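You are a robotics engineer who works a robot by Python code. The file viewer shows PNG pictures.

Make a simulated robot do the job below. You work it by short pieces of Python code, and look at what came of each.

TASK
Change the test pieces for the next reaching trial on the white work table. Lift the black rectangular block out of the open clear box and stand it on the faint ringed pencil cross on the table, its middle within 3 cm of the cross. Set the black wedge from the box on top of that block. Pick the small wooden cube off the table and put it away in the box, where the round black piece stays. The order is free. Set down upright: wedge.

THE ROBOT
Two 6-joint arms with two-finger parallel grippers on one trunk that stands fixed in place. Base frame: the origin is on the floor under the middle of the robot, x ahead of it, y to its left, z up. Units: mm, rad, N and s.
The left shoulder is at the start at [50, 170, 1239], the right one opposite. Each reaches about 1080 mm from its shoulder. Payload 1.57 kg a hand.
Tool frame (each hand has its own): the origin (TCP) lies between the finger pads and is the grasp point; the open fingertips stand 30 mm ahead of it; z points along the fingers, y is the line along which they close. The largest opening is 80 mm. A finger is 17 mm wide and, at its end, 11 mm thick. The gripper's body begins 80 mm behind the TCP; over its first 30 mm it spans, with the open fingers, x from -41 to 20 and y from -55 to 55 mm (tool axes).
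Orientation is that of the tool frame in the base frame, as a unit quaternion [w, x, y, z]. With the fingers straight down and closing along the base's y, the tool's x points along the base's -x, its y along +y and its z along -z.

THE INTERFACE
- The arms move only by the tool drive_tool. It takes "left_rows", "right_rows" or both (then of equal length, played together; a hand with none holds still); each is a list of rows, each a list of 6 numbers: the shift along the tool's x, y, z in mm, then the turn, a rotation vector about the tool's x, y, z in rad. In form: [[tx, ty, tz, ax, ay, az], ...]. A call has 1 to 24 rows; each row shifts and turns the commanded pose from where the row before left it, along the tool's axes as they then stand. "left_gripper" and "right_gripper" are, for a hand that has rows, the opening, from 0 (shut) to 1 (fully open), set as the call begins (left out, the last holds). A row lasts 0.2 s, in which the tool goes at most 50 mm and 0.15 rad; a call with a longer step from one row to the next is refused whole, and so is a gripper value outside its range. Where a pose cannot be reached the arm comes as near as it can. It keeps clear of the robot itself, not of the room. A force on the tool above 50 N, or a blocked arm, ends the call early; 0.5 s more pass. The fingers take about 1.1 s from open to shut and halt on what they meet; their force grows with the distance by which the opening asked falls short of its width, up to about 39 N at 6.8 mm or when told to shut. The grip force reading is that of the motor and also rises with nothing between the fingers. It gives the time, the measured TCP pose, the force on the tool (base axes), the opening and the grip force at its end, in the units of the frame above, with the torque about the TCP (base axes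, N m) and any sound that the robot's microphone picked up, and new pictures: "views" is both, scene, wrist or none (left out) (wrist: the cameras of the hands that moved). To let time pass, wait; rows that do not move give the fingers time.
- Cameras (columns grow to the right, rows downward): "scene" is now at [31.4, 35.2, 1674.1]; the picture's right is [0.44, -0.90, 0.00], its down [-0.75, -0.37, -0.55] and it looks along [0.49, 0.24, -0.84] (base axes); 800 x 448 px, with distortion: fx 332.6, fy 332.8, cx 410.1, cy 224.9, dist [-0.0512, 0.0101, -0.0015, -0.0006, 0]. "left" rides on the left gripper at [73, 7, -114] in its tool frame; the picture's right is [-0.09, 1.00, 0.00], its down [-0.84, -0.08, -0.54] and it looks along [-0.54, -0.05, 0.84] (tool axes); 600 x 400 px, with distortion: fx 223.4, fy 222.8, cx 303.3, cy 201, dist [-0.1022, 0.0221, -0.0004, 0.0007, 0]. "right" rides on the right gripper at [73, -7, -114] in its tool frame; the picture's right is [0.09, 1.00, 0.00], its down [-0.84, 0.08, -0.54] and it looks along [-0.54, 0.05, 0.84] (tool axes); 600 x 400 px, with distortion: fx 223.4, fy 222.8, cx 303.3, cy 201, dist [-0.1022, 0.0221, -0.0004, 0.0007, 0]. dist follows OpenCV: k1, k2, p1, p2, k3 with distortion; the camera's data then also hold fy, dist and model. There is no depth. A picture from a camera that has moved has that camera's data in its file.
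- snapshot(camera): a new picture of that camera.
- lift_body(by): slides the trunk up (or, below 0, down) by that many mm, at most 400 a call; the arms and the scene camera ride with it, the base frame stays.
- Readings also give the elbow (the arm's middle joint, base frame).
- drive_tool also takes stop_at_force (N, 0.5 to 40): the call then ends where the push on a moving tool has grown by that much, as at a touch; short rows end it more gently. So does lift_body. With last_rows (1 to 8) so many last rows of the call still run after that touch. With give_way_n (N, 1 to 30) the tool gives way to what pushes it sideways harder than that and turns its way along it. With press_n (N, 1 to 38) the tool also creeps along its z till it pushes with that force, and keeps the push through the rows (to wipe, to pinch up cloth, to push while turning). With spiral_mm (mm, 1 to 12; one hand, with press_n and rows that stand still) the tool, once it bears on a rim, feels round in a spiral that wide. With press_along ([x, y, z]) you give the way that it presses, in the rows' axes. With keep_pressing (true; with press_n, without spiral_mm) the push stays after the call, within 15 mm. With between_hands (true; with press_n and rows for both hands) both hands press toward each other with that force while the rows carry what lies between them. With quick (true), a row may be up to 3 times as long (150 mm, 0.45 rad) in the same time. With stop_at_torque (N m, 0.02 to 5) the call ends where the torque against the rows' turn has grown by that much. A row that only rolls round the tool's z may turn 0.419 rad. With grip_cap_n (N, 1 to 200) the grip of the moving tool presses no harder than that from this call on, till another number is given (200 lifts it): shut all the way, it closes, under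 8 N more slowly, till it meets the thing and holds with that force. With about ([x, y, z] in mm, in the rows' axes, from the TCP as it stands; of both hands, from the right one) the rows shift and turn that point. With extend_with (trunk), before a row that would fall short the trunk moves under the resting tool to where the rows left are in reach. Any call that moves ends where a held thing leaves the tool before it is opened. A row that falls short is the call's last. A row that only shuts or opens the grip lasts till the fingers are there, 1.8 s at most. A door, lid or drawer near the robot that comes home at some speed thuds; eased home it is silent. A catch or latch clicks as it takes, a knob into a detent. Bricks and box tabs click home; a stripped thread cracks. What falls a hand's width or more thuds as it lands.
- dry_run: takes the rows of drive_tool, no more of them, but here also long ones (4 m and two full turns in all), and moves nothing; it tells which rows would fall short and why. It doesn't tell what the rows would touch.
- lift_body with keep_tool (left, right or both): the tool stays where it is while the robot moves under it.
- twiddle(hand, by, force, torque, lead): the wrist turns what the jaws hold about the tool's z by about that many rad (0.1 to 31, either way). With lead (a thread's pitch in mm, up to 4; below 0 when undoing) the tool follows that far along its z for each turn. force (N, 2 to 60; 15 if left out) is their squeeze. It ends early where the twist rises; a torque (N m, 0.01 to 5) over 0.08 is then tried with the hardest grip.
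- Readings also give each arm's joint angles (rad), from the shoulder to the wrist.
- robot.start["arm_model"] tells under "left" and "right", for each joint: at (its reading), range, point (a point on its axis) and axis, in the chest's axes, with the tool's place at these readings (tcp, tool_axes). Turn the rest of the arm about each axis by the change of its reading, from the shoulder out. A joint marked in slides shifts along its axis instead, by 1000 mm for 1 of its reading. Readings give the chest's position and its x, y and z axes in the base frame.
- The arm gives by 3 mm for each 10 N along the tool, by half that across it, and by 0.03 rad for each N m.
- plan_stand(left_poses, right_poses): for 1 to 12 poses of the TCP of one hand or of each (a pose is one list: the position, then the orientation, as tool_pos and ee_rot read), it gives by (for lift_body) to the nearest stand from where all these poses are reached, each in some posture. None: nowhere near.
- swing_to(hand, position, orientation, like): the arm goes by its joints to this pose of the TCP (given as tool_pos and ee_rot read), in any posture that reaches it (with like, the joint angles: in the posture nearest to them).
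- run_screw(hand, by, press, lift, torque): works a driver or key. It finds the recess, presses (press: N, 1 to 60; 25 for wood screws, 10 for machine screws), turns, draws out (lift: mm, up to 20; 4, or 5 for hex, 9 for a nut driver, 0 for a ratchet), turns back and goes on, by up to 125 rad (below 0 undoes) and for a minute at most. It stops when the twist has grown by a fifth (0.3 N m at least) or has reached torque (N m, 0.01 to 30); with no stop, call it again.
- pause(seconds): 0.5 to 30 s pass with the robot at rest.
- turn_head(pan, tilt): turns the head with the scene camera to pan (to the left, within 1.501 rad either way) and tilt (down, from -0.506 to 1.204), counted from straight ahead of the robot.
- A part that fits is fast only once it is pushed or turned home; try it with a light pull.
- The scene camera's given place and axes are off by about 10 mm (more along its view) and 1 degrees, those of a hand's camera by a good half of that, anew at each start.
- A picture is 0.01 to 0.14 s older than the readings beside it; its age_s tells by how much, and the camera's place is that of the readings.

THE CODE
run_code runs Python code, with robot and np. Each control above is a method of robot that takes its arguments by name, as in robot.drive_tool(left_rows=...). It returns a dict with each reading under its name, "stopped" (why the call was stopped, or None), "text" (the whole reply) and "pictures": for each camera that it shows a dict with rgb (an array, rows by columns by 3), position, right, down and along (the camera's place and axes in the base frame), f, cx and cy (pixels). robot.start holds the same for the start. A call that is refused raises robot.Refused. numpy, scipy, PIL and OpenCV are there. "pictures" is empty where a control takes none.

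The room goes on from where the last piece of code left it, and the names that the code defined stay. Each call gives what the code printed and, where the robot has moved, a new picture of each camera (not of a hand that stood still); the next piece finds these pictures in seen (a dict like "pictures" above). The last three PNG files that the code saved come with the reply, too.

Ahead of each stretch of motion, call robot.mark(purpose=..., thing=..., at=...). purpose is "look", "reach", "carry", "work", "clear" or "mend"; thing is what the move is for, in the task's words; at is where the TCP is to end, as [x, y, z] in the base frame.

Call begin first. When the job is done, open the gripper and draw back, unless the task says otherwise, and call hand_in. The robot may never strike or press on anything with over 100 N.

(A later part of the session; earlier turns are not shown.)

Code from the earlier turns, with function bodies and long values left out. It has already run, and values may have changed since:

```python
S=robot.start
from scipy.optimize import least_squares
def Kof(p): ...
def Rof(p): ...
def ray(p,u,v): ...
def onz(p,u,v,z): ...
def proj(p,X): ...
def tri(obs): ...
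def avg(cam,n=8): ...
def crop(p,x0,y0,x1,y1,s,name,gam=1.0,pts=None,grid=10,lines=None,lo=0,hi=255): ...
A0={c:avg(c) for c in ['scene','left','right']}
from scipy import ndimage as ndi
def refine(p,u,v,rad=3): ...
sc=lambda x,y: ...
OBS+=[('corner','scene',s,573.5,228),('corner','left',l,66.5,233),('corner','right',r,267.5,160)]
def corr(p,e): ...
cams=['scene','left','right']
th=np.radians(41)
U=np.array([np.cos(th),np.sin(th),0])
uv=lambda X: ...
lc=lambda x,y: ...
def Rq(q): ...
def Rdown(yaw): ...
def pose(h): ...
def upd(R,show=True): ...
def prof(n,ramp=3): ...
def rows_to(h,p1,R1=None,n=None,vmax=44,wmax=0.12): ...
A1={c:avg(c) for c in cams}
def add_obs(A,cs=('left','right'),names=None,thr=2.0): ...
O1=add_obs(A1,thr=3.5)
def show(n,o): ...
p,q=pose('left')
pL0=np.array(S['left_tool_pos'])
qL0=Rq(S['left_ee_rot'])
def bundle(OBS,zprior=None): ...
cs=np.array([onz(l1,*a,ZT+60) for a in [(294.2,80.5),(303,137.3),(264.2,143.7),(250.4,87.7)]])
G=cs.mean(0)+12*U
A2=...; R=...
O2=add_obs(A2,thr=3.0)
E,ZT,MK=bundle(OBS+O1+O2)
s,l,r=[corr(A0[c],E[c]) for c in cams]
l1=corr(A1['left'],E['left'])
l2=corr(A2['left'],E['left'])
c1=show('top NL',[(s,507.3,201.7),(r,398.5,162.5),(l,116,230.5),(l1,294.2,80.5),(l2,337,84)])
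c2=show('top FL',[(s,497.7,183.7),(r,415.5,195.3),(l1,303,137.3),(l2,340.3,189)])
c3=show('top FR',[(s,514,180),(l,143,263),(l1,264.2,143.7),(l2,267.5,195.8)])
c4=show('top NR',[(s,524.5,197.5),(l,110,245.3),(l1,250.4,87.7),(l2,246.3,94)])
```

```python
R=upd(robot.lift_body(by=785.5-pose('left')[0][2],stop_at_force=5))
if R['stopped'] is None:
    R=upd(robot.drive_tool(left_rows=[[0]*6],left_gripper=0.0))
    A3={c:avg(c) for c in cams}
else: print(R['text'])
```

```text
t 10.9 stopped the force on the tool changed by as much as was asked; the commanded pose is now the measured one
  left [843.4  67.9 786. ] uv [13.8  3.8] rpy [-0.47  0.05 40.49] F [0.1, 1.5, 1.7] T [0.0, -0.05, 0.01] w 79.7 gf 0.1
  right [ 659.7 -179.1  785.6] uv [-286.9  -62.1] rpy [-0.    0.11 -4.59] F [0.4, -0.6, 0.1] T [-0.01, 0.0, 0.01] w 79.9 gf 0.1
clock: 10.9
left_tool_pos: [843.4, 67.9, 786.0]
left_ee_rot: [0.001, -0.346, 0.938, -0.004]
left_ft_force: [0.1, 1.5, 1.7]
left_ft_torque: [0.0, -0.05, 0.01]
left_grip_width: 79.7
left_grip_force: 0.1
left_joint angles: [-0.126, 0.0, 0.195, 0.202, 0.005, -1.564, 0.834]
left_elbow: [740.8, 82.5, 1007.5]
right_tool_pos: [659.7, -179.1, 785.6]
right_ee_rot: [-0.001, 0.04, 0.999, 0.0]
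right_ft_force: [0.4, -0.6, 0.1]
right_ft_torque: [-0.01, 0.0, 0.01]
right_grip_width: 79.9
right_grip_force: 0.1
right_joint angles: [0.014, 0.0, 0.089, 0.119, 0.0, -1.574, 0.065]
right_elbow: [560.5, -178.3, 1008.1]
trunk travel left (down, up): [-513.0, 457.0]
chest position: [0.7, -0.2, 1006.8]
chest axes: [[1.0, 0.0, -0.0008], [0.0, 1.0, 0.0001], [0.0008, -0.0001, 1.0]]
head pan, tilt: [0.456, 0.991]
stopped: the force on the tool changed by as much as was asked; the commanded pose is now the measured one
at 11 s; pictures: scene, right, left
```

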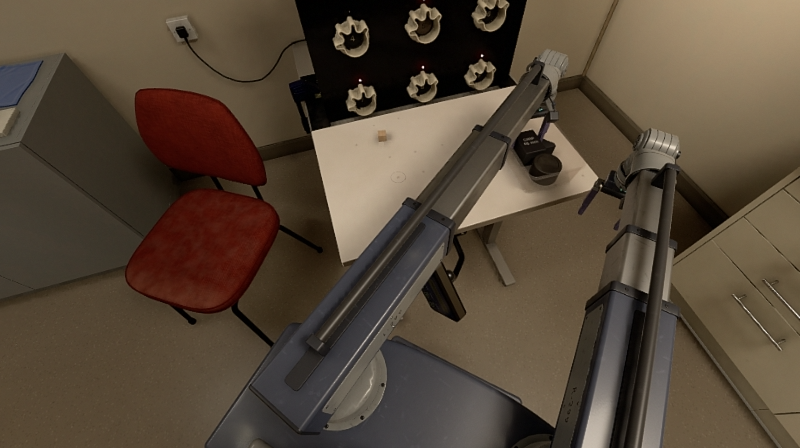

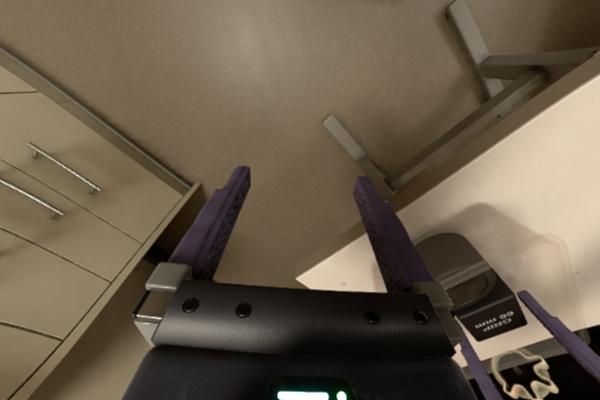

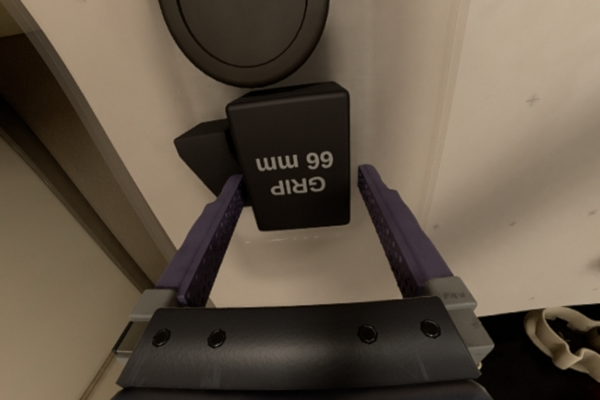

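```python
R=upd(robot.drive_tool(left_rows=[[0]*6],left_gripper=0.0))
A3={c:avg(c) for c in ['left']}; Zg=pose('left')[0][2]
if 58<R['left_grip_width']<70:
    robot.mark(purpose='carry',thing='black rectangular block',at=[float(x) for x in MK['ring'][:2]+13*U[:2]]+[782])
    R=upd(robot.lift_body(by=95))
    A4={c:avg(c) for c in cams}
    crop(A4['left'],180,20,420,260,4,'a.png',0.6,grid=20)
```

```text
t 12.1 stopped None
  left [843.2  67.8 786. ] uv [13.6  3.9] rpy [-0.47  0.05 40.49] F [0.0, 0.9, -0.2] T [-0.02, -0.02, -0.01] w 65.9 gf 39.1
  right [ 659.7 -179.1  785.6] uv [-286.9  -62.1] rpy [-0.    0.11 -4.59] F [-0.1, 0.1, 0.6] T [-0.01, 0.0, 0.01] w 79.9 gf 0.0
t 13.8 stopped None
  left [842.3  68.8 881.7] uv [13.5  5.2] rpy [-0.47  0.05 40.49] F [0.6, -0.3, -1.5] T [0.02, -0.01, 0.01] w 65.9 gf 38.5
  right [ 659.9 -178.9  882. ] uv [-286.6  -62.1] rpy [-0.    0.11 -4.59] F [0.3, 0.0, -0.1] T [0.03, 0.0, -0.02] w 79.9 gf 0.1
at 14 s; pictures: scene, right, left, a.png
```

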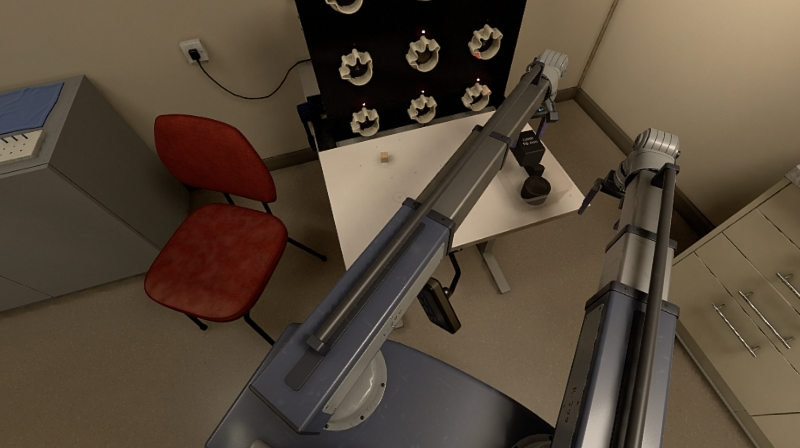

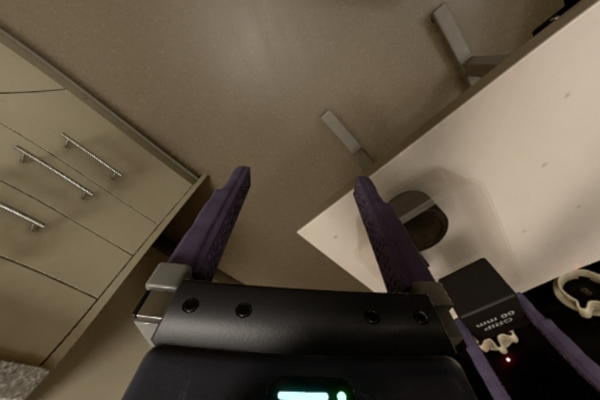

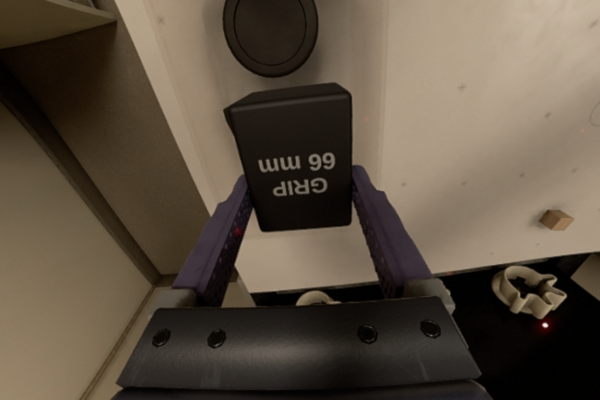

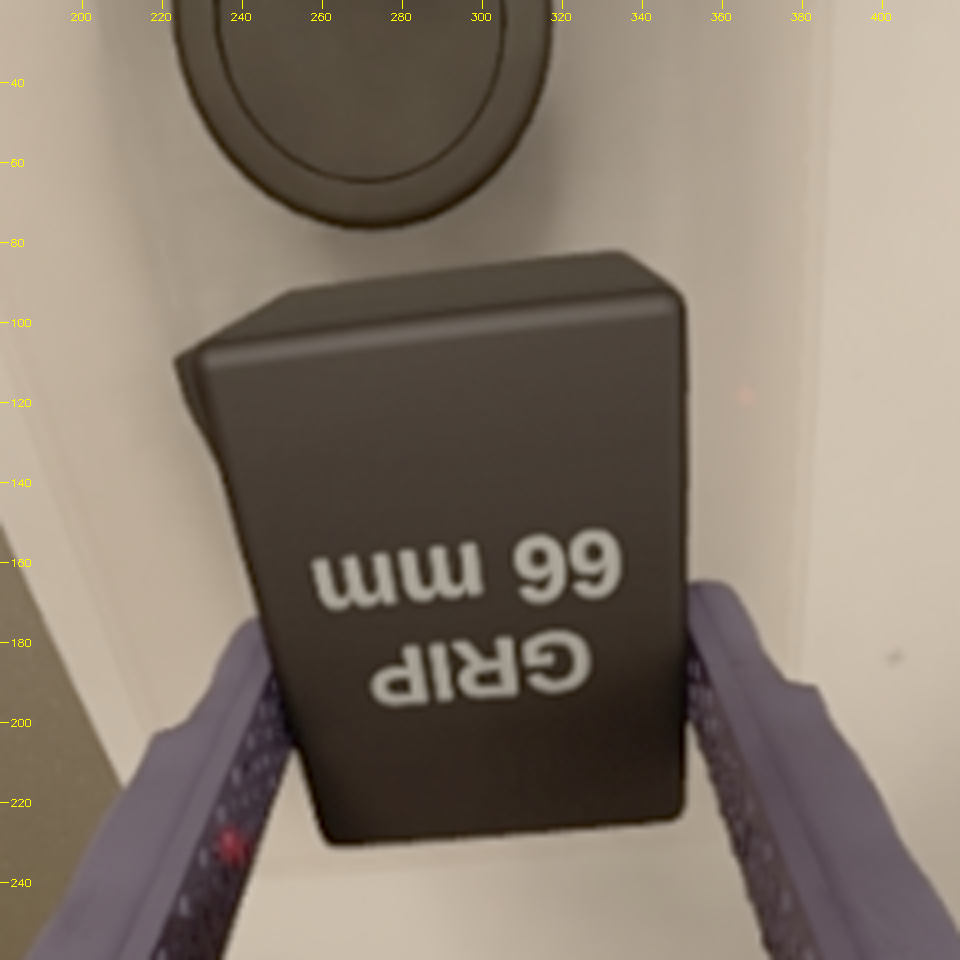

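```python
def go(xy,yaw,grip=None,vmax=38,n=None,**kw):
    rows=rows_to('left',xy,Rdown(yaw),vmax=vmax,n=n); t=robot.dry_run(left_rows=rows)['text']; print(len(rows),t)
    if 'every row' not in t: return None
    if grip is not None: kw['left_gripper']=grip
    R=upd(robot.drive_tool(left_rows=rows,**kw))
    for ln in R['text'].split('\n'):
        if 'reach' in ln: print(ln)
    return R
T=MK['ring']+12.5*U
R=go(T[:2],th)
if R and R['stopped'] is None and np.linalg.norm(pose('left')[0][:2]-T[:2])<8:
    A5={c:avg(c) for c in cams}
    R=upd(robot.lift_body(by=795-pose('left')[0][2]))
print(T)
```

```text
13 every row is in reach
t 15.3 stopped None
  left [773.8 152.4 880.6] uv [ 16.7 113.2] rpy [-0.15 -0.07 40.6 ] F [-0.2, 0.4, -1.6] T [0.02, -0.03, -0.02] w 65.9 gf 39.2
  right [ 659.7 -179.1  882.1] uv [-286.9  -62.1] rpy [-0.    0.11 -4.59] F [0.4, 1.2, 0.2] T [0.01, 0.01, 0.01] w 79.9 gf 0.0
left hand out of reach, approached as far as the arm can: row 5 (row 5: the arm can't take that pose from this posture; short by 30.0 mm and 0.0 rad)
[599.283 369.82  715.175]
at 15 s; pictures: scene, left
```

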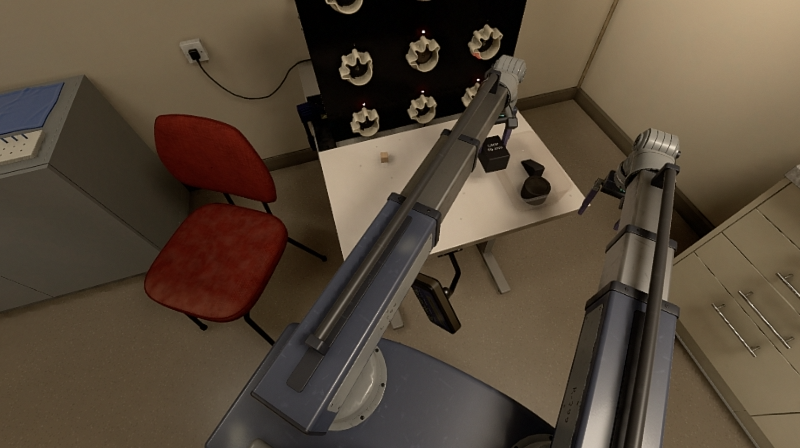

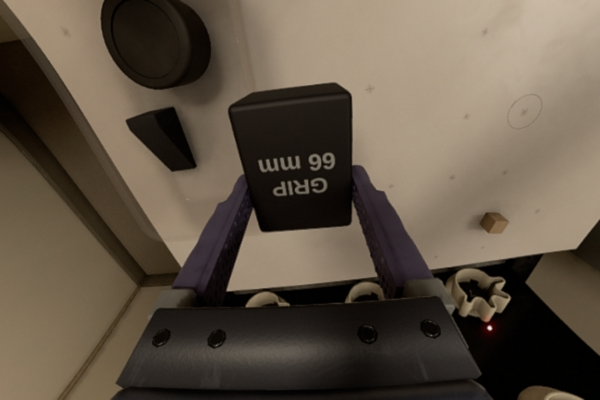

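```python
A5={c:avg(c) for c in cams}
print(R['text'])
for dz in (-8,-5,-3,-2,-1,-.5,0,.5,1,2,3,5,8):
    print(dz,robot.dry_run(left_rows=[[0,0,dz,0,0,0]])['text'][:150])
for n in (8,10,14,18,24):
    print(n,robot.dry_run(left_rows=rows_to('left',T[:2],Rdown(th),n=n))['text'][:170])
def q4(R):
    x,y,z,w=R.as_quat(); return [float(w),float(x),float(y),float(z)]
for dz in (-4,-2,0,2,4):
    print(dz,robot.plan_stand(left_poses=[[float(T[0]),float(T[1]),float(pose('left')[0][2]+dz)]+q4(Rdown(th))])['text'])
```

```text
clock: 15.3
left_tool_pos: [773.8, 152.4, 880.6]
left_ee_rot: [0.001, -0.347, 0.938, -0.001]
left_ft_force: [-0.2, 0.4, -1.6]
left_ft_torque: [0.02, -0.03, -0.02]
left_grip_width: 65.9
left_grip_force: 39.2
left_joint angles: [-0.024, 0.0, 0.159, 0.164, 0.0, -1.567, 0.733]
left_elbow: [672.2, 155.9, 1101.4]
left hand out of reach, approached as far as the arm can: row 5 (row 5: the arm can't take that pose from this posture; short by 30.0 mm and 0.0 rad)
right_tool_pos: [659.7, -179.1, 882.1]
right_ee_rot: [-0.001, 0.04, 0.999, 0.0]
right_ft_force: [0.4, 1.2, 0.2]
right_ft_torque: [0.01, 0.01, 0.01]
right_grip_width: 79.9
right_grip_force: 0.0
right_joint angles: [0.014, 0.0, 0.091, 0.119, 0.0, -1.574, 0.066]
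right_elbow: [556.7, -178.8, 1100.9]
left joints allow a turn about the tool's z of: [3.665, -2.269]
trunk travel left (down, up): [-608.0, 362.0]
chest position: [1.3, -0.3, 1103.1]
chest axes: [[1.0, -0.0001, -0.0009], [0.0001, 1.0, 0.0001], [0.0009, -0.0001, 1.0]]
head pan, tilt: [0.456, 0.991]
-8 left hand would fall short: row 1 (row 1: the arm can't take that pose from this posture; short by 7.0 mm and 0.0 rad; no clear posture reaches the la
-5 left hand would fall short: row 1 (row 1: the arm can't take that pose from this posture; short by 4.0 mm and 0.0 rad; another posture of the arm reac
-3 every row is in reach
-2 every row is in reach
-1 every row is in reach
-0.5 every row is in reach
0 every row is in reach
0.5 every row is in reach
1 every row is in reach
2 every row is in reach
3 left hand would fall short: row 1 (row 1: the arm can't take that pose from this posture; short by 4.0 mm and 0.0 rad; no clear posture reaches the la
5 left hand would fall short: row 1 (row 1: the arm can't take that pose from this posture; short by 6.0 mm and 0.0 rad; no clear posture reaches the la
8 left hand would fall short: row 1 (row 1: the arm can't take that pose from this posture; short by 9.0 mm and 0.0 rad; no clear posture reaches the la
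8 left hand would fall short: row 3, 4, 5, 6, 7, 8 (row 3: the arm can't take that pose from this posture; short by 23.0 mm and 0.0 rad; no clear posture reaches the last p
10 left hand would fall short: row 3 (row 3: the arm can't take that pose from this posture; short by 11.0 mm and 0.0 rad; no clear posture reaches the last pose from here; 
14 left hand would fall short: row 3 (row 3: the arm can't take that pose from this posture; short by 11.0 mm and 0.0 rad; no clear posture reaches the last pose from here; 
18 left hand would fall short: row 3 (row 3: the arm can't take that pose from this posture; short by 8.0 mm and 0.0 rad; no clear posture reaches the last pose from here; w
24 left hand would fall short: row 3 (row 3: the arm can't take that pose from this posture; short by 11.0 mm and 0.0 rad; no clear posture reaches the last pose from here; 
-4 by: None
-2 by: None
0 by: None
2 by: 0.0
4 by: 0.0
at 15 s; pictures: scene
```

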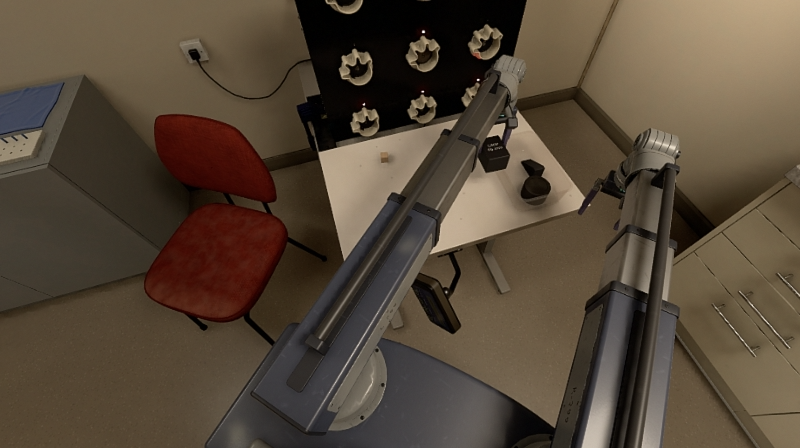

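```python
ok=lambda rows:'every row' in robot.dry_run(left_rows=rows)['text']
def zmid(pre=[]):
    out=[]
    for sg in (1,-1):
        a,b=0,8
        for i in range(7):
            m=(a+b)/2
            if ok(pre+[[0,0,sg*m,0,0,0]]): a=m
            else: b=m
        out.append(sg*a)
    return out
def zfix(rows,d0,d1):
    r=np.array(rows); w=np.linalg.norm(r[:,:2],axis=1); w=w/max(w.sum(),1e-9)
    r[:,2]+=w*d1; r[0,2]+=d0; return r.tolist()
z=zmid(); print(z); d0=np.mean(z)
rows=rows_to('left',T[:2],Rdown(th),vmax=38)
for dd in (-1,-.5,0,.5,1):
    print(dd,[float(d) for d in np.arange(-5,5.1,.25) if ok(zfix(rows,d0+dd,d))])
print(robot.snapshot(camera='left').keys())
```

```text
[2.125, -3.8125]
-1 [-5.0, -4.75, -4.5, -4.25, -4.0, -3.75, -3.5, -3.25, -3.0, -2.75, -2.5, -2.25, -2.0, -1.75, -1.5, -1.25, -1.0]
-0.5 [-5.0, -4.75, -4.5, -4.25, -4.0, -3.75, -3.5, -3.25, -3.0, -2.75, -2.5]
0 [-5.0, -4.75, -4.5, -4.25, -4.0, -3.75, -3.5, -3.25]
0.5 [-5.0, -4.75]
1 []
dict_keys(['stopped', 'text', 'taken', 'pictures'])
at 15 s; pictures: scene
```

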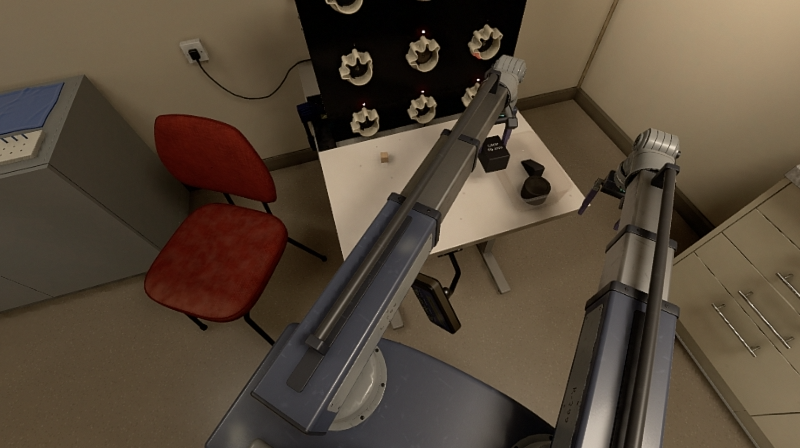

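```python
import time
t0=time.time()
for a in np.arange(-6,0.1,.5):
    print('%5.1f'%a,''.join('#' if ok(zfix(rows,a,e-a)) else '.' for e in np.arange(-10,3.1,.5)))
print(time.time()-t0)
print([(float(dz),robot.plan_stand(left_poses=[[float(T[0]),float(T[1]),float(pose('left')[0][2]+dz)]+q4(Rdown(th))])['text']) for dz in np.arange(0,7,.5)])
```

```text
-6.0 ...........................
 -5.5 ...........................
 -5.0 ...........................
 -4.5 ...........................
 -4.0 ...........................
 -3.5 ...........................
 -3.0 ......##########...........
 -2.5 ......#########............
 -2.0 ......#########............
 -1.5 ......########.............
 -1.0 ......######...............
 -0.5 .......####................
  0.0 .......###.................
139.84811353683472
[(0.0, 'by: None'), (0.5, 'by: None'), (1.0, 'by: None'), (1.5, 'by: 0.0'), (2.0, 'by: 0.0'), (2.5, 'by: 0.0'), (3.0, 'by: 0.0'), (3.5, 'by: 0.0'), (4.0, 'by: 0.0'), (4.5, 'by: None'), (5.0, 'by: None'), (5.5, 'by: None'), (6.0, 'by: None'), (6.5, 'by: None')]
at 15 s; pictures: scene
```

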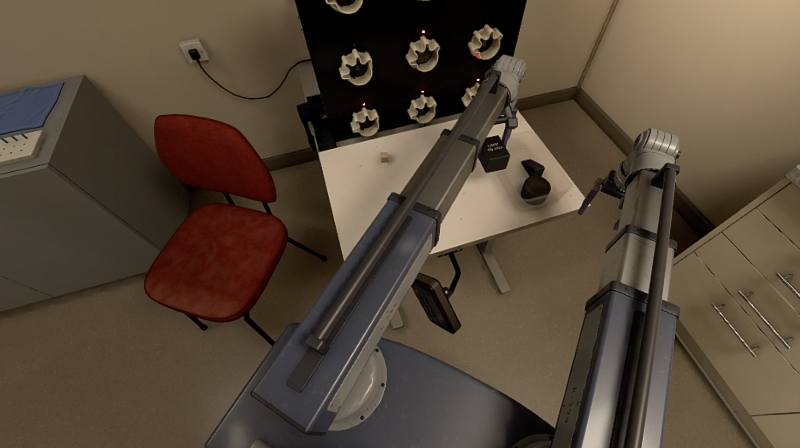

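```python
def swing(xy,yaw):
    z0=pose('left')[0][2]; q=q4(Rdown(yaw))
    good=[dz for dz in np.arange(-2,6.1,.5) if robot.plan_stand(left_poses=[[float(xy[0]),float(xy[1]),float(z0+dz)]+q])['text']=='by: 0.0']
    print('dz',good)
    a=np.arctan2(xy[1]-170,xy[0]-50); e=(np.hypot(xy[0]-50,xy[1]-170)-400)/2000
    R=upd(robot.swing_to(hand='left',position=[float(xy[0]),float(xy[1]),float(z0+np.mean(good))],orientation=q,like=[float(x) for x in (a,0,e,e,0,-1.5708,yaw-a)]))
    print(R['left_joint angles']); return R
R=swing(T[:2],th)
if R['stopped'] is None and np.linalg.norm(pose('left')[0][:2]-T[:2])<8:
    R=upd(robot.lift_body(by=792-pose('left')[0][2]))
```

```text
dz [np.float64(1.5), np.float64(2.0), np.float64(2.5), np.float64(3.0), np.float64(3.5), np.float64(4.0)]
t 17.0 stopped None
  left [599.1 368.4 882.2] uv [ 26.5 390.9] rpy [ 0.03 -0.25 41.11] F [-0.3, -0.3, -2.5] T [0.04, -0.02, 0.03] w 65.9 gf 38.9
  right [ 659.4 -178.7  882.4] uv [-286.9  -61.6] rpy [-0.    0.11 -4.47] F [-0.2, -0.7, -0.2] T [0.02, -0.03, 0.0] w 79.9 gf 0.0
[0.347, 0.0, 0.089, 0.094, -0.002, -1.567, 0.368]
t 18.6 stopped None
  left [600.7 371.2 792.3] uv [ 29.6 391.9] rpy [ 0.03 -0.25 41.11] F [0.0, 0.1, -2.2] T [0.01, -0.01, 0.0] w 65.9 gf 39.1
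  right [ 660.1 -177.6  792.2] uv [-285.6  -61.2] rpy [-0.    0.11 -4.59] F [0.1, -0.1, 0.1] T [0.02, 0.0, -0.02] w 79.9 gf 0.0
at 19 s; pictures: scene, right, left
```

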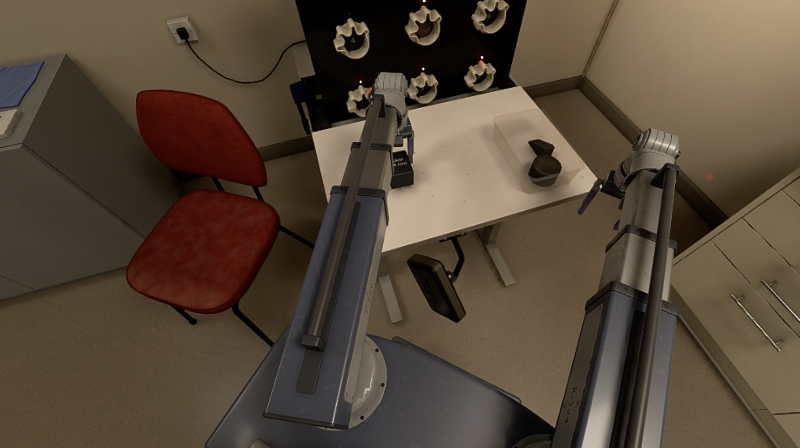

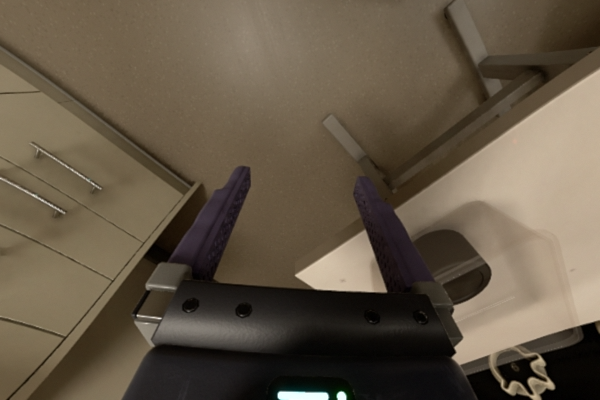

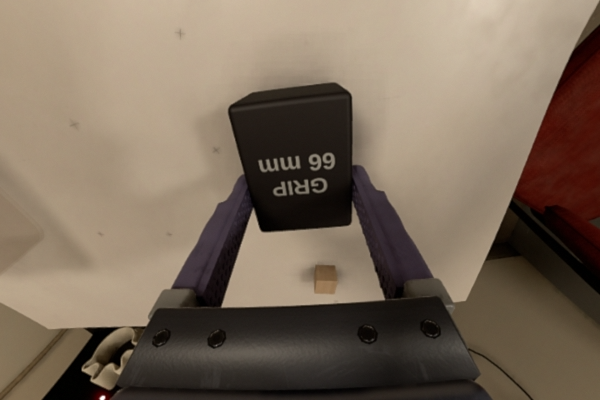

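```python
A6={c:avg(c,4) for c in cams}
O6=add_obs(A6,cs=('left',),thr=3)
R=upd(robot.lift_body(by=-18,stop_at_force=3))
```

```text
left m1 177.6 31.4 2.1 1.57
left m3 214.1 148.7 1.18 0.95
left m4 71.9 123.0 1.61 1.32
left m7 167.4 233.4 1.42 0.47
left m8 98.7 233.1 1.25 0.52
t 20.1 stopped the force on the tool changed by as much as was asked; the commanded pose is now the measured one
  left [600.1 370.5 781.8] uv [ 28.7 391.8] rpy [ 0.03 -0.25 41.11] F [-0.4, 0.6, -1.4] T [-0.01, 0.01, 0.0] w 65.8 gf 38.1
  right [ 658.8 -177.7  782. ] uv [-286.7  -60.4] rpy [-0.    0.11 -4.59] F [0.5, 0.6, -0.2] T [-0.03, 0.0, 0.03] w 79.9 gf 0.1
at 20 s; pictures: scene, right, left
```

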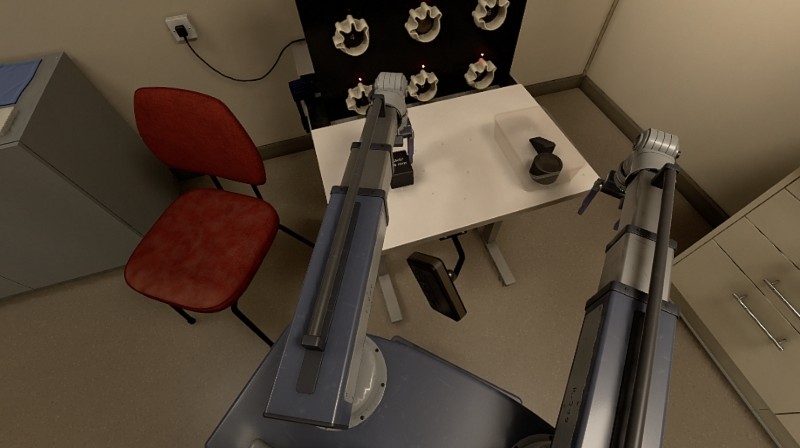

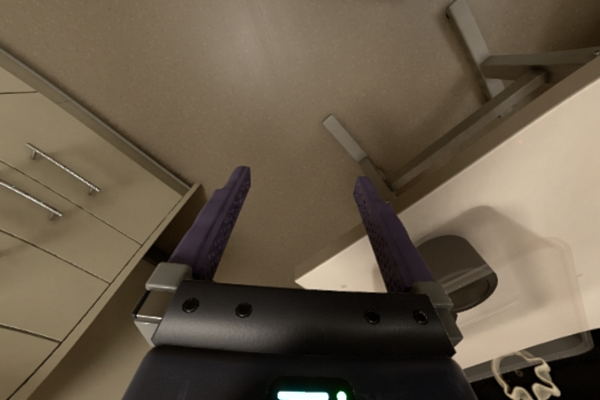

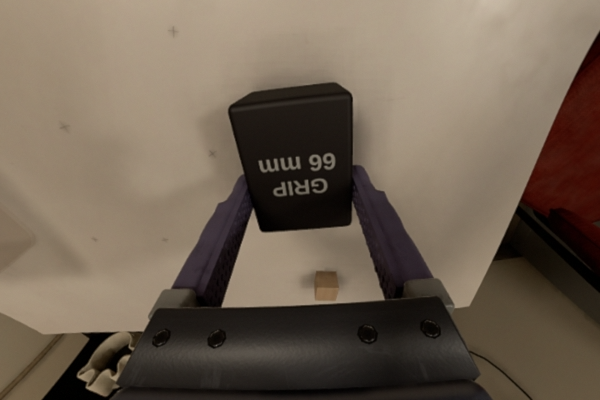

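```python
p=pose('left')[0]
robot.mark(purpose='clear',thing='black rectangular block',at=[float(p[0]),float(p[1]),822])
R=upd(robot.drive_tool(left_rows=[[0]*6],left_gripper=1.0))
R=upd(robot.lift_body(by=40))
A7={c:avg(c,6) for c in cams}
O7=add_obs(A7,cs=('left',),thr=3); O5=add_obs(A5,cs=('left',),thr=3)
E,ZT,MK=bundle(OBS+O1+O2+O5+O6+O7); print(E,MK['ring'])
crop(A7['left'],295,215,350,275,15,'a.png',1,grid=5)
crop(A7['left'],220,60,380,230,5,'b.png',0.6,grid=10)
crop(A5['left'],110,90,220,190,9,'c.png',0.6,hi=150,grid=10)
```

```text
t 21.5 stopped None
  left [599.6 370.3 782.9] uv [ 28.2 392. ] rpy [ 0.03 -0.25 41.11] F [-0.4, -0.2, -0.3] T [-0.03, -0.04, -0.03] w 80.0 gf 0.1
  right [ 658.6 -177.7  782.3] uv [-286.8  -60.3] rpy [-0.    0.11 -4.59] F [0.1, 0.0, -0.9] T [0.0, 0.0, 0.03] w 79.9 gf 0.0
t 22.6 stopped None
  left [599.3 370.2 823.8] uv [ 27.9 392.1] rpy [-0.04 -0.11 41.11] F [0.2, 0.6, -0.4] T [0.06, 0.01, 0.0] w 80.0 gf 0.0
  right [ 658.8 -177.7  822.7] uv [-286.7  -60.4] rpy [-0.    0.11 -4.59] F [0.2, -0.3, 0.8] T [0.01, 0.0, 0.0] w 79.9 gf 0.1
left m1 196.1 37.6 1.1 -0.58
left m10 333.1 283.8 0.25 -0.26
left m11 279.6 291.6 0.25 -0.35
left m3 225.0 139.5 0.44 -0.51
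left m4 99.2 116.9 0.82 -0.31
left m5 313.7 203.2 0.68 0.01
left m7 179.8 218.3 0.62 -0.39
left m8 116.2 218.8 0.46 -0.32
left m1 483.6 32.1 0.81 -0.52
left m10 481.9 247.6 0.48 -0.47
left m11 435.1 257.0 0.52 -0.4
left m12 64.6 32.3 0.86 -0.21
left m3 465.4 116.5 0.62 -0.51
left m4 368.5 89.0 0.68 -0.28
left m5 503.8 172.7 0.57 -0.52
left m6 451.1 177.6 0.48 -0.59
left m7 389.9 186.3 0.86 -0.57
left m9 536.4 211.3 0.52 -0.46
left ring 523.1 112.3 0.48 -0.61
rms 0.39037125917001797 z 715.2770866493879 2.0997108298629055
{'scene': array([ 3.004, -2.291, -3.551,  0.001,  0.017,  0.006]), 'left': array([ 0.733, -2.389,  4.291,  0.002, -0.003,  0.007]), 'right': array([ 1.662,  1.268, -5.876, -0.005, -0.   ,  0.004])} [589.144 361.836 715.277]
at 23 s; pictures: scene, right, left, a.png, b.png, c.png
```

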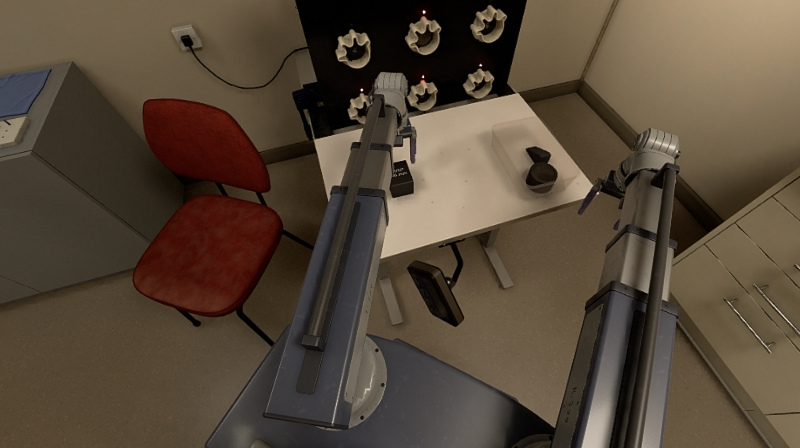

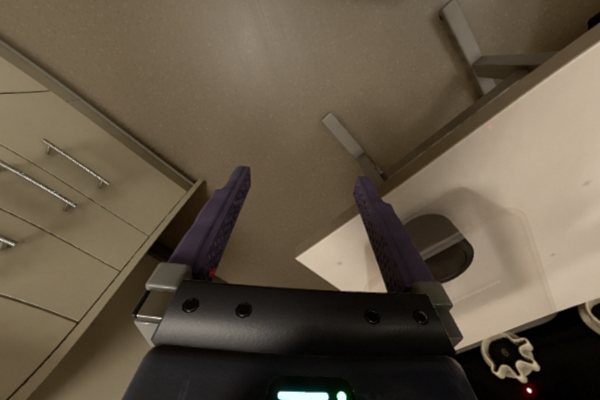

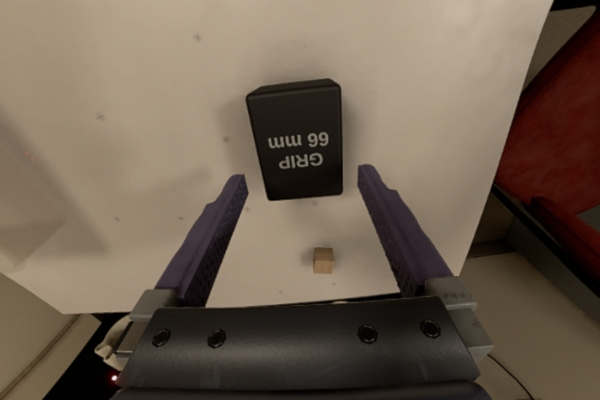

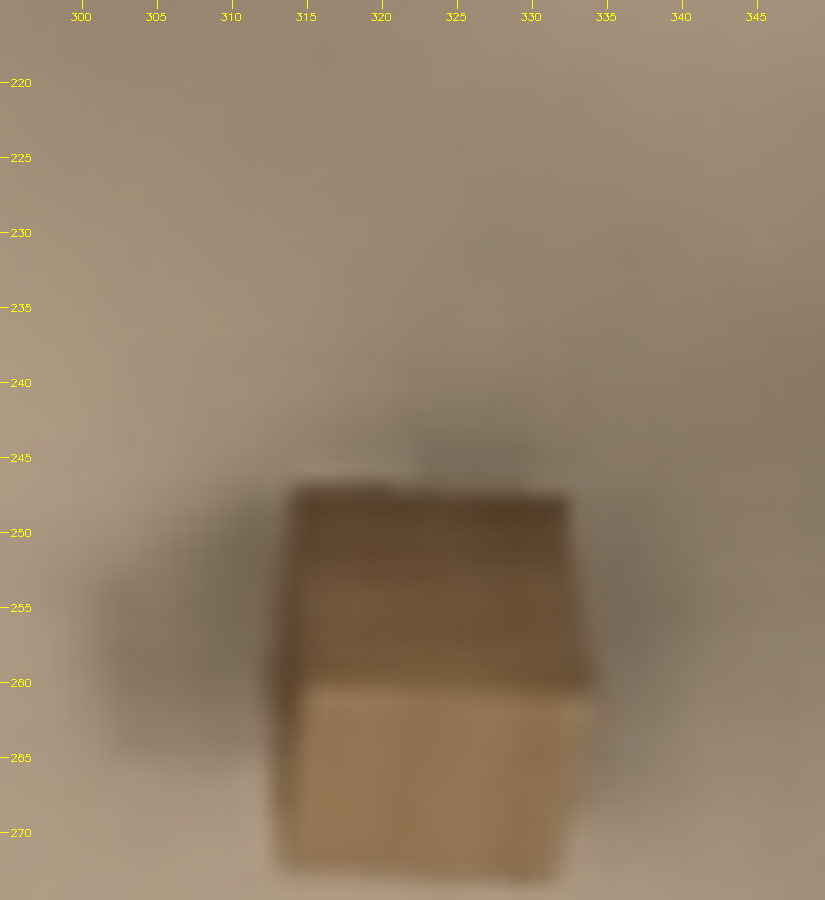

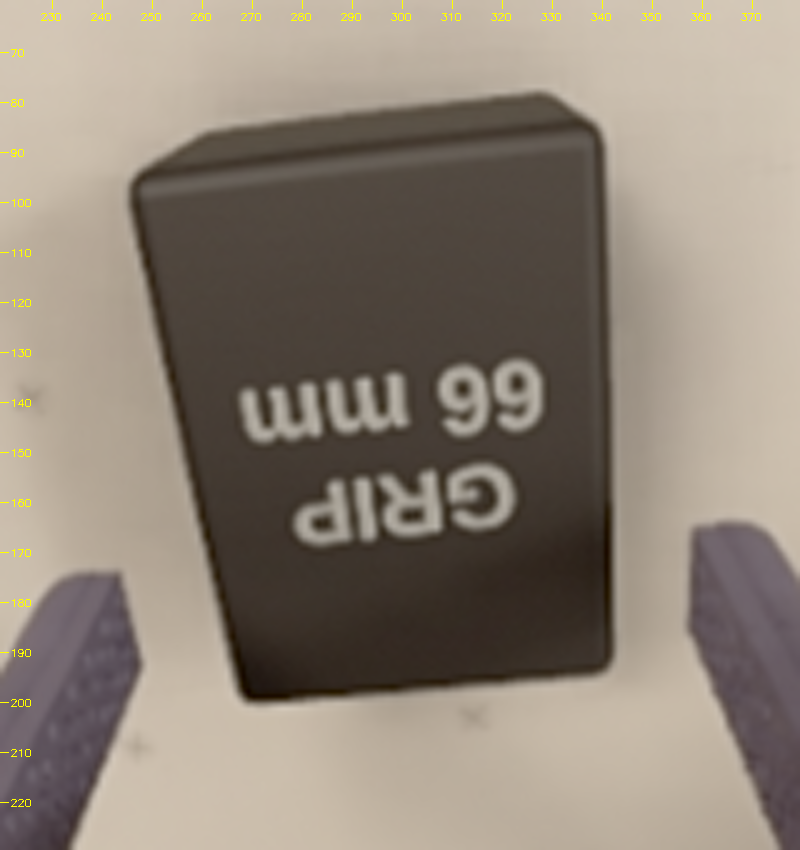

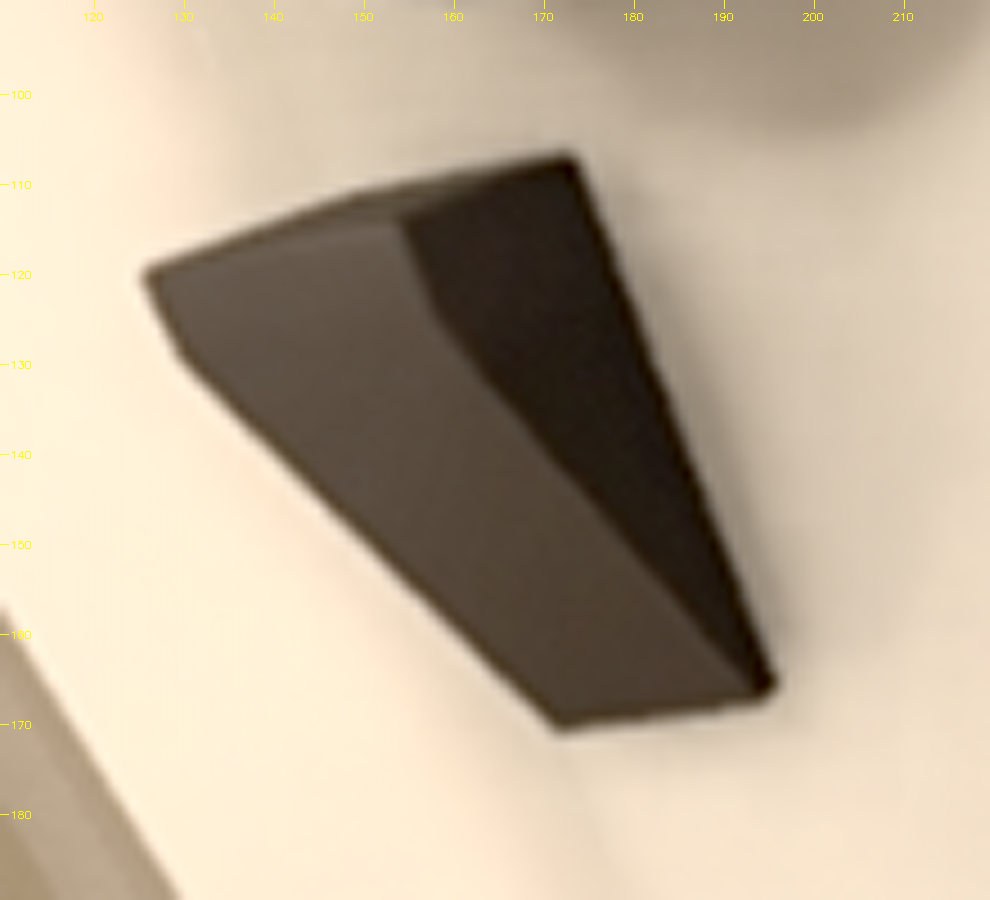

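```python
cl=lambda A,c='left':corr(A[c],E[c])
l,l1,l2,l3,l4,l5,l7=[cl(A) for A in (A0,A1,A2,A3,A4,A5,A7)]
bc=np.array([onz(l7,*a,770) for a in [(340.3,84),(342.3,193.7),(267.7,200.3),(245.3,94.7)]]); BL=bc.mean(0); print('block',BL,[uv(c).round(1) for c in bc],BL-MK['ring'])
cc=np.array([show('cube',[(l,*a),(l7,*b)]) for a,b in [((307.5,171),(334.4,261)),((297.8,177.3),(314.6,260.2)),((305.7,186.7),(313.5,272.7)),((315.3,180.3),(332,273.6))]])
CU=cc.mean(0); d=cc[2]-cc[1]+cc[3]-cc[0]; d2=cc[0]-cc[1]+cc[3]-cc[2]; print(CU,np.degrees(np.arctan2(d[1],d[0])),np.degrees(np.arctan2(d2[1],d2[0]))-90)
print(onz(l7,313.6,246.6,ZT),onz(l7,332.6,247.4,ZT))
print('wedge base',[uv(onz(l5,*a,720)).round(1) for a in [(173.5,106),(196,165.3),(148.5,110.7)]],'top',[uv(onz(l5,*a,765)).round(1) for a in [(125,119.5),(153.7,113.5),(129.5,129.3),(158,124.5)]],[uv(onz(l5,*a,724)).round(1) for a in [(171.3,171.3),(194.5,167.7)]])
def hp(p,name,x0,y0,x1,y1,s):
    g=p['rgb'].mean(2); d=(ndi.gaussian_filter(g,.7)-ndi.median_filter(g,21))*12+128
    q=dict(p); q['rgb']=np.repeat(np.where(g<70,g,d)[...,None],3,2); crop(q,x0,y0,x1,y1,s,name,grid=20)
hp(l2,'a.png',80,0,440,310,3); hp(l3,'b.png',20,0,500,330,2.3); hp(l1,'c.png',160,0,360,220,4.5)
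```

```text
block [589.415 359.995 770.   ] [array([-29.7, 422.3, 770. ]), array([ 56. , 423.8, 770. ]), array([ 57.2, 359.3, 770. ]), array([-28.7, 358.2, 770. ])] [ 0.271 -1.841 54.723]
cube [690.8 486.2 740.6] [173.  419.6 740.6] [0.0, 0.0]
cube [704.2 466.1 739.3] [170.  395.6 739.3] [0.9, 0.9]
cube [725.6 480.  739. ] [195.3 392.1 739. ] [0.0, 0.0]
cube [711.8 499.9 740.5] [197.9 416.2 740.5] [0.3, 0.3]
[708.092 483.074 739.831] 33.149425885666865 34.281375509689255
[705.362 465.617 715.277] [691.473 487.364 715.277]
wedge base [array([-27.4, -37.4, 720. ]), array([ 50.3, -35.2, 720. ]), array([-26.5, -71.3, 720. ])] top [array([-26.4, -69.6, 765. ]), array([-27.8, -35. , 765. ]), array([-16. , -69.6, 765. ]), array([-16.5, -35. , 765. ])] [array([ 53.6, -71.2, 724. ]), array([ 51.9, -36.2, 724. ])]
at 23 s; pictures: a.png, b.png, c.png
```

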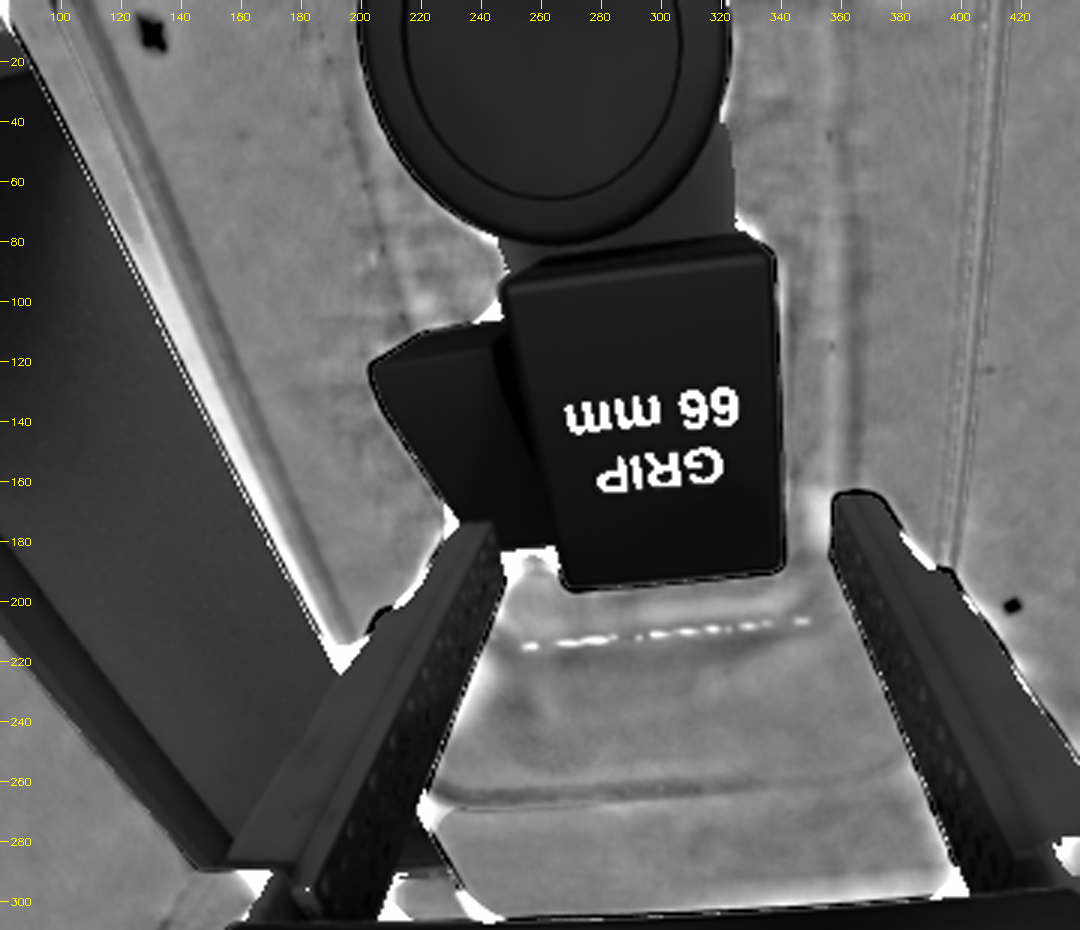

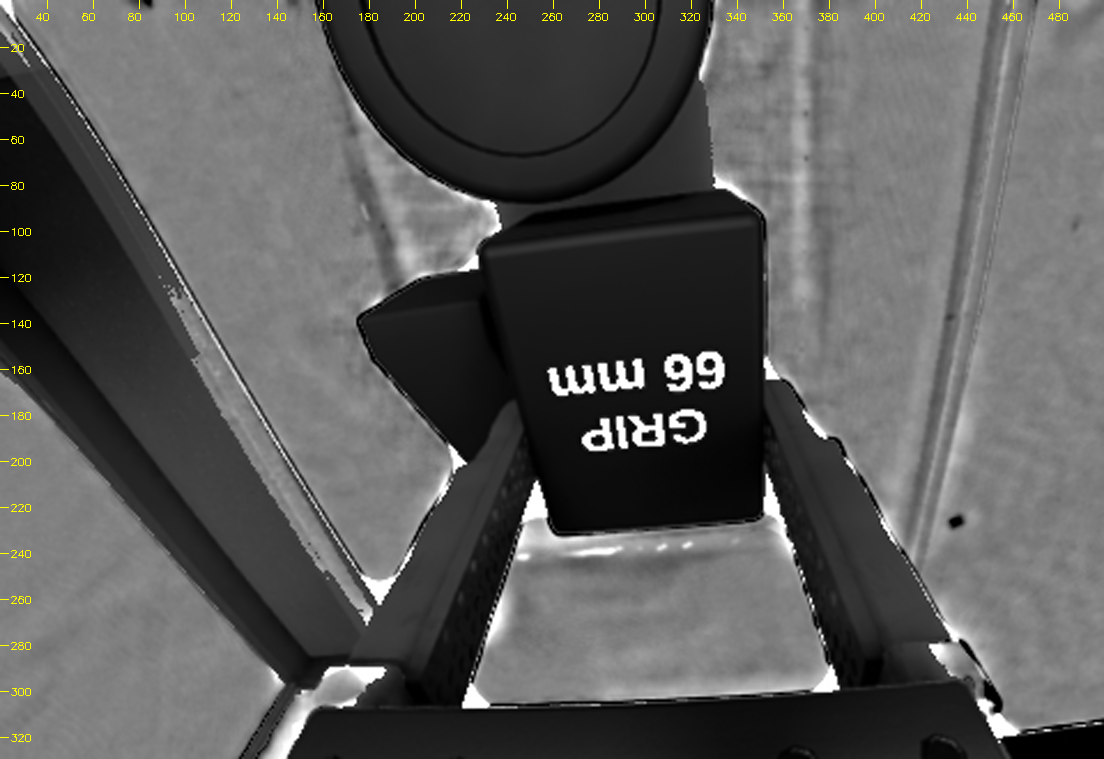

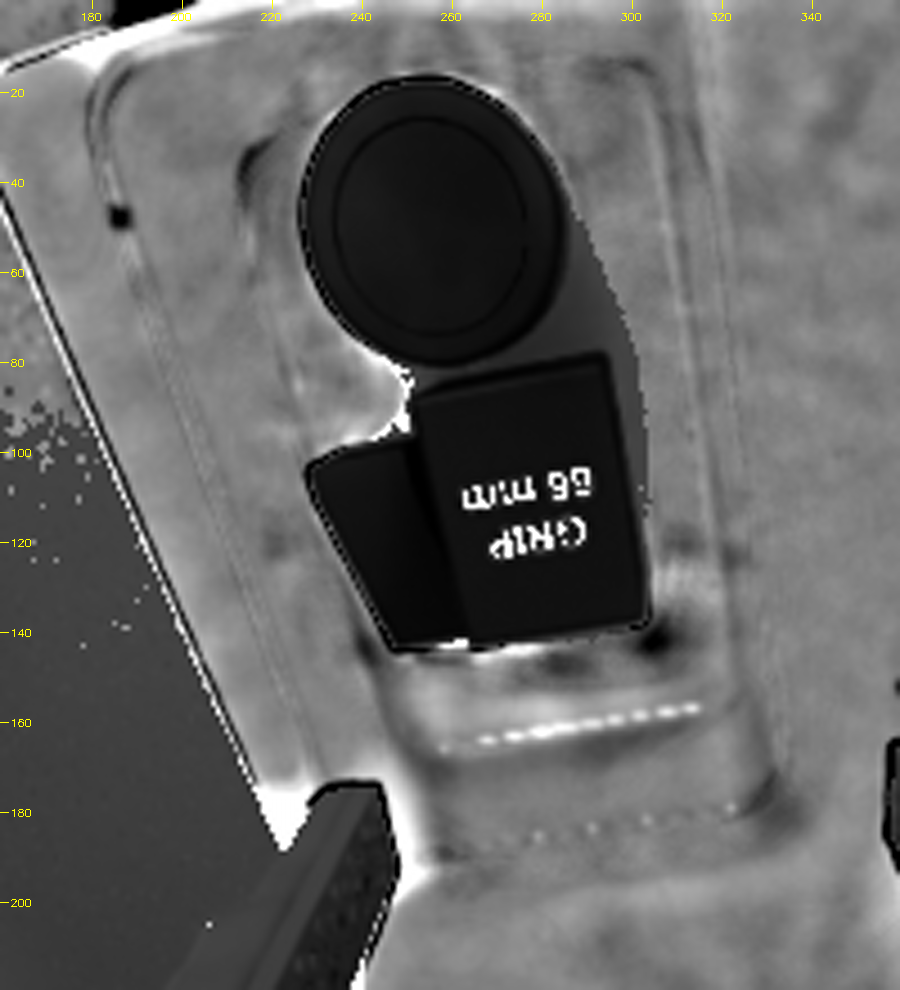

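```python
for z in (785,790,795):
    print(z,'R in',[uv(onz(p,*a,z))[:2].round(1) for p,a in [(l2,(140,70)),(l2,(190,190)),(l3,(93,100)),(l3,(170,238)),(l1,(207,100))]],'L in',[uv(onz(p,*a,z))[:2].round(1) for p,a in [(l2,(404,60)),(l3,(439,100))]])
print('floor',[uv(onz(p,*a,719))[:2].round(1) for p,a in [(l2,(205,70)),(l3,(188,110)),(l2,(357,100)),(l3,(368,100)),(l2,(300,211))]])
YC=np.radians(33.5)
robot.mark(purpose='reach',thing='small wooden cube',at=[float(CU[0]),float(CU[1]),751])
R=swing(CU[:2],YC)
A8={c:avg(c,4) for c in ['left']}; l8=cl(A8)
crop(A8['left'],260,120,350,210,9,'a.png',1,pts=proj(l8,cc))
```

```text
785 R in [array([-68. , -97.4]), array([ 25.2, -94.7]), array([-56.3, -95.8]), array([ 36.8, -92.3]), array([-36.8, -97.2])] L in [array([-55.4,  74.1]), array([-38.6,  75.3])]
790 R in [array([-67.7, -94. ]), array([ 22.5, -91.4]), array([-56.4, -90.9]), array([ 32.5, -87.6]), array([-37.2, -95. ])] L in [array([-55.5,  72.2]), array([-39.5,  72.5])]
795 R in [array([-67.4, -90.6]), array([ 19.9, -88.1]), array([-56.5, -86.1]), array([ 28.3, -83. ]), array([-37.5, -92.9])] L in [array([-55.6,  70.2]), array([-40.4,  69.7])]
floor [array([-62.7, -79.7]), array([-36.4, -82. ]), array([-22.3,  58. ]), array([-29.8,  56.9]), array([102.,  -9.])]
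dz [np.float64(-2.0), np.float64(-1.5), np.float64(-1.0), np.float64(-0.5), np.float64(0.0), np.float64(0.5)]
t 24.0 stopped None
  left [707.8 483.3 822.4] uv [184.  406.3] rpy [-0.04  0.25 33.61] F [-0.2, -0.3, -0.3] T [-0.01, 0.0, 0.0] w 80.0 gf 0.1
  right [ 658.8 -177.6  822.7] uv [-286.6  -60.4] rpy [-0.    0.11 -4.59] F [0.4, 0.8, -0.7] T [-0.01, -0.01, -0.01] w 79.9 gf 0.1
[0.445, 0.0, 0.162, 0.168, 0.002, -1.574, 0.143]
at 24 s; pictures: scene, left, a.png
```

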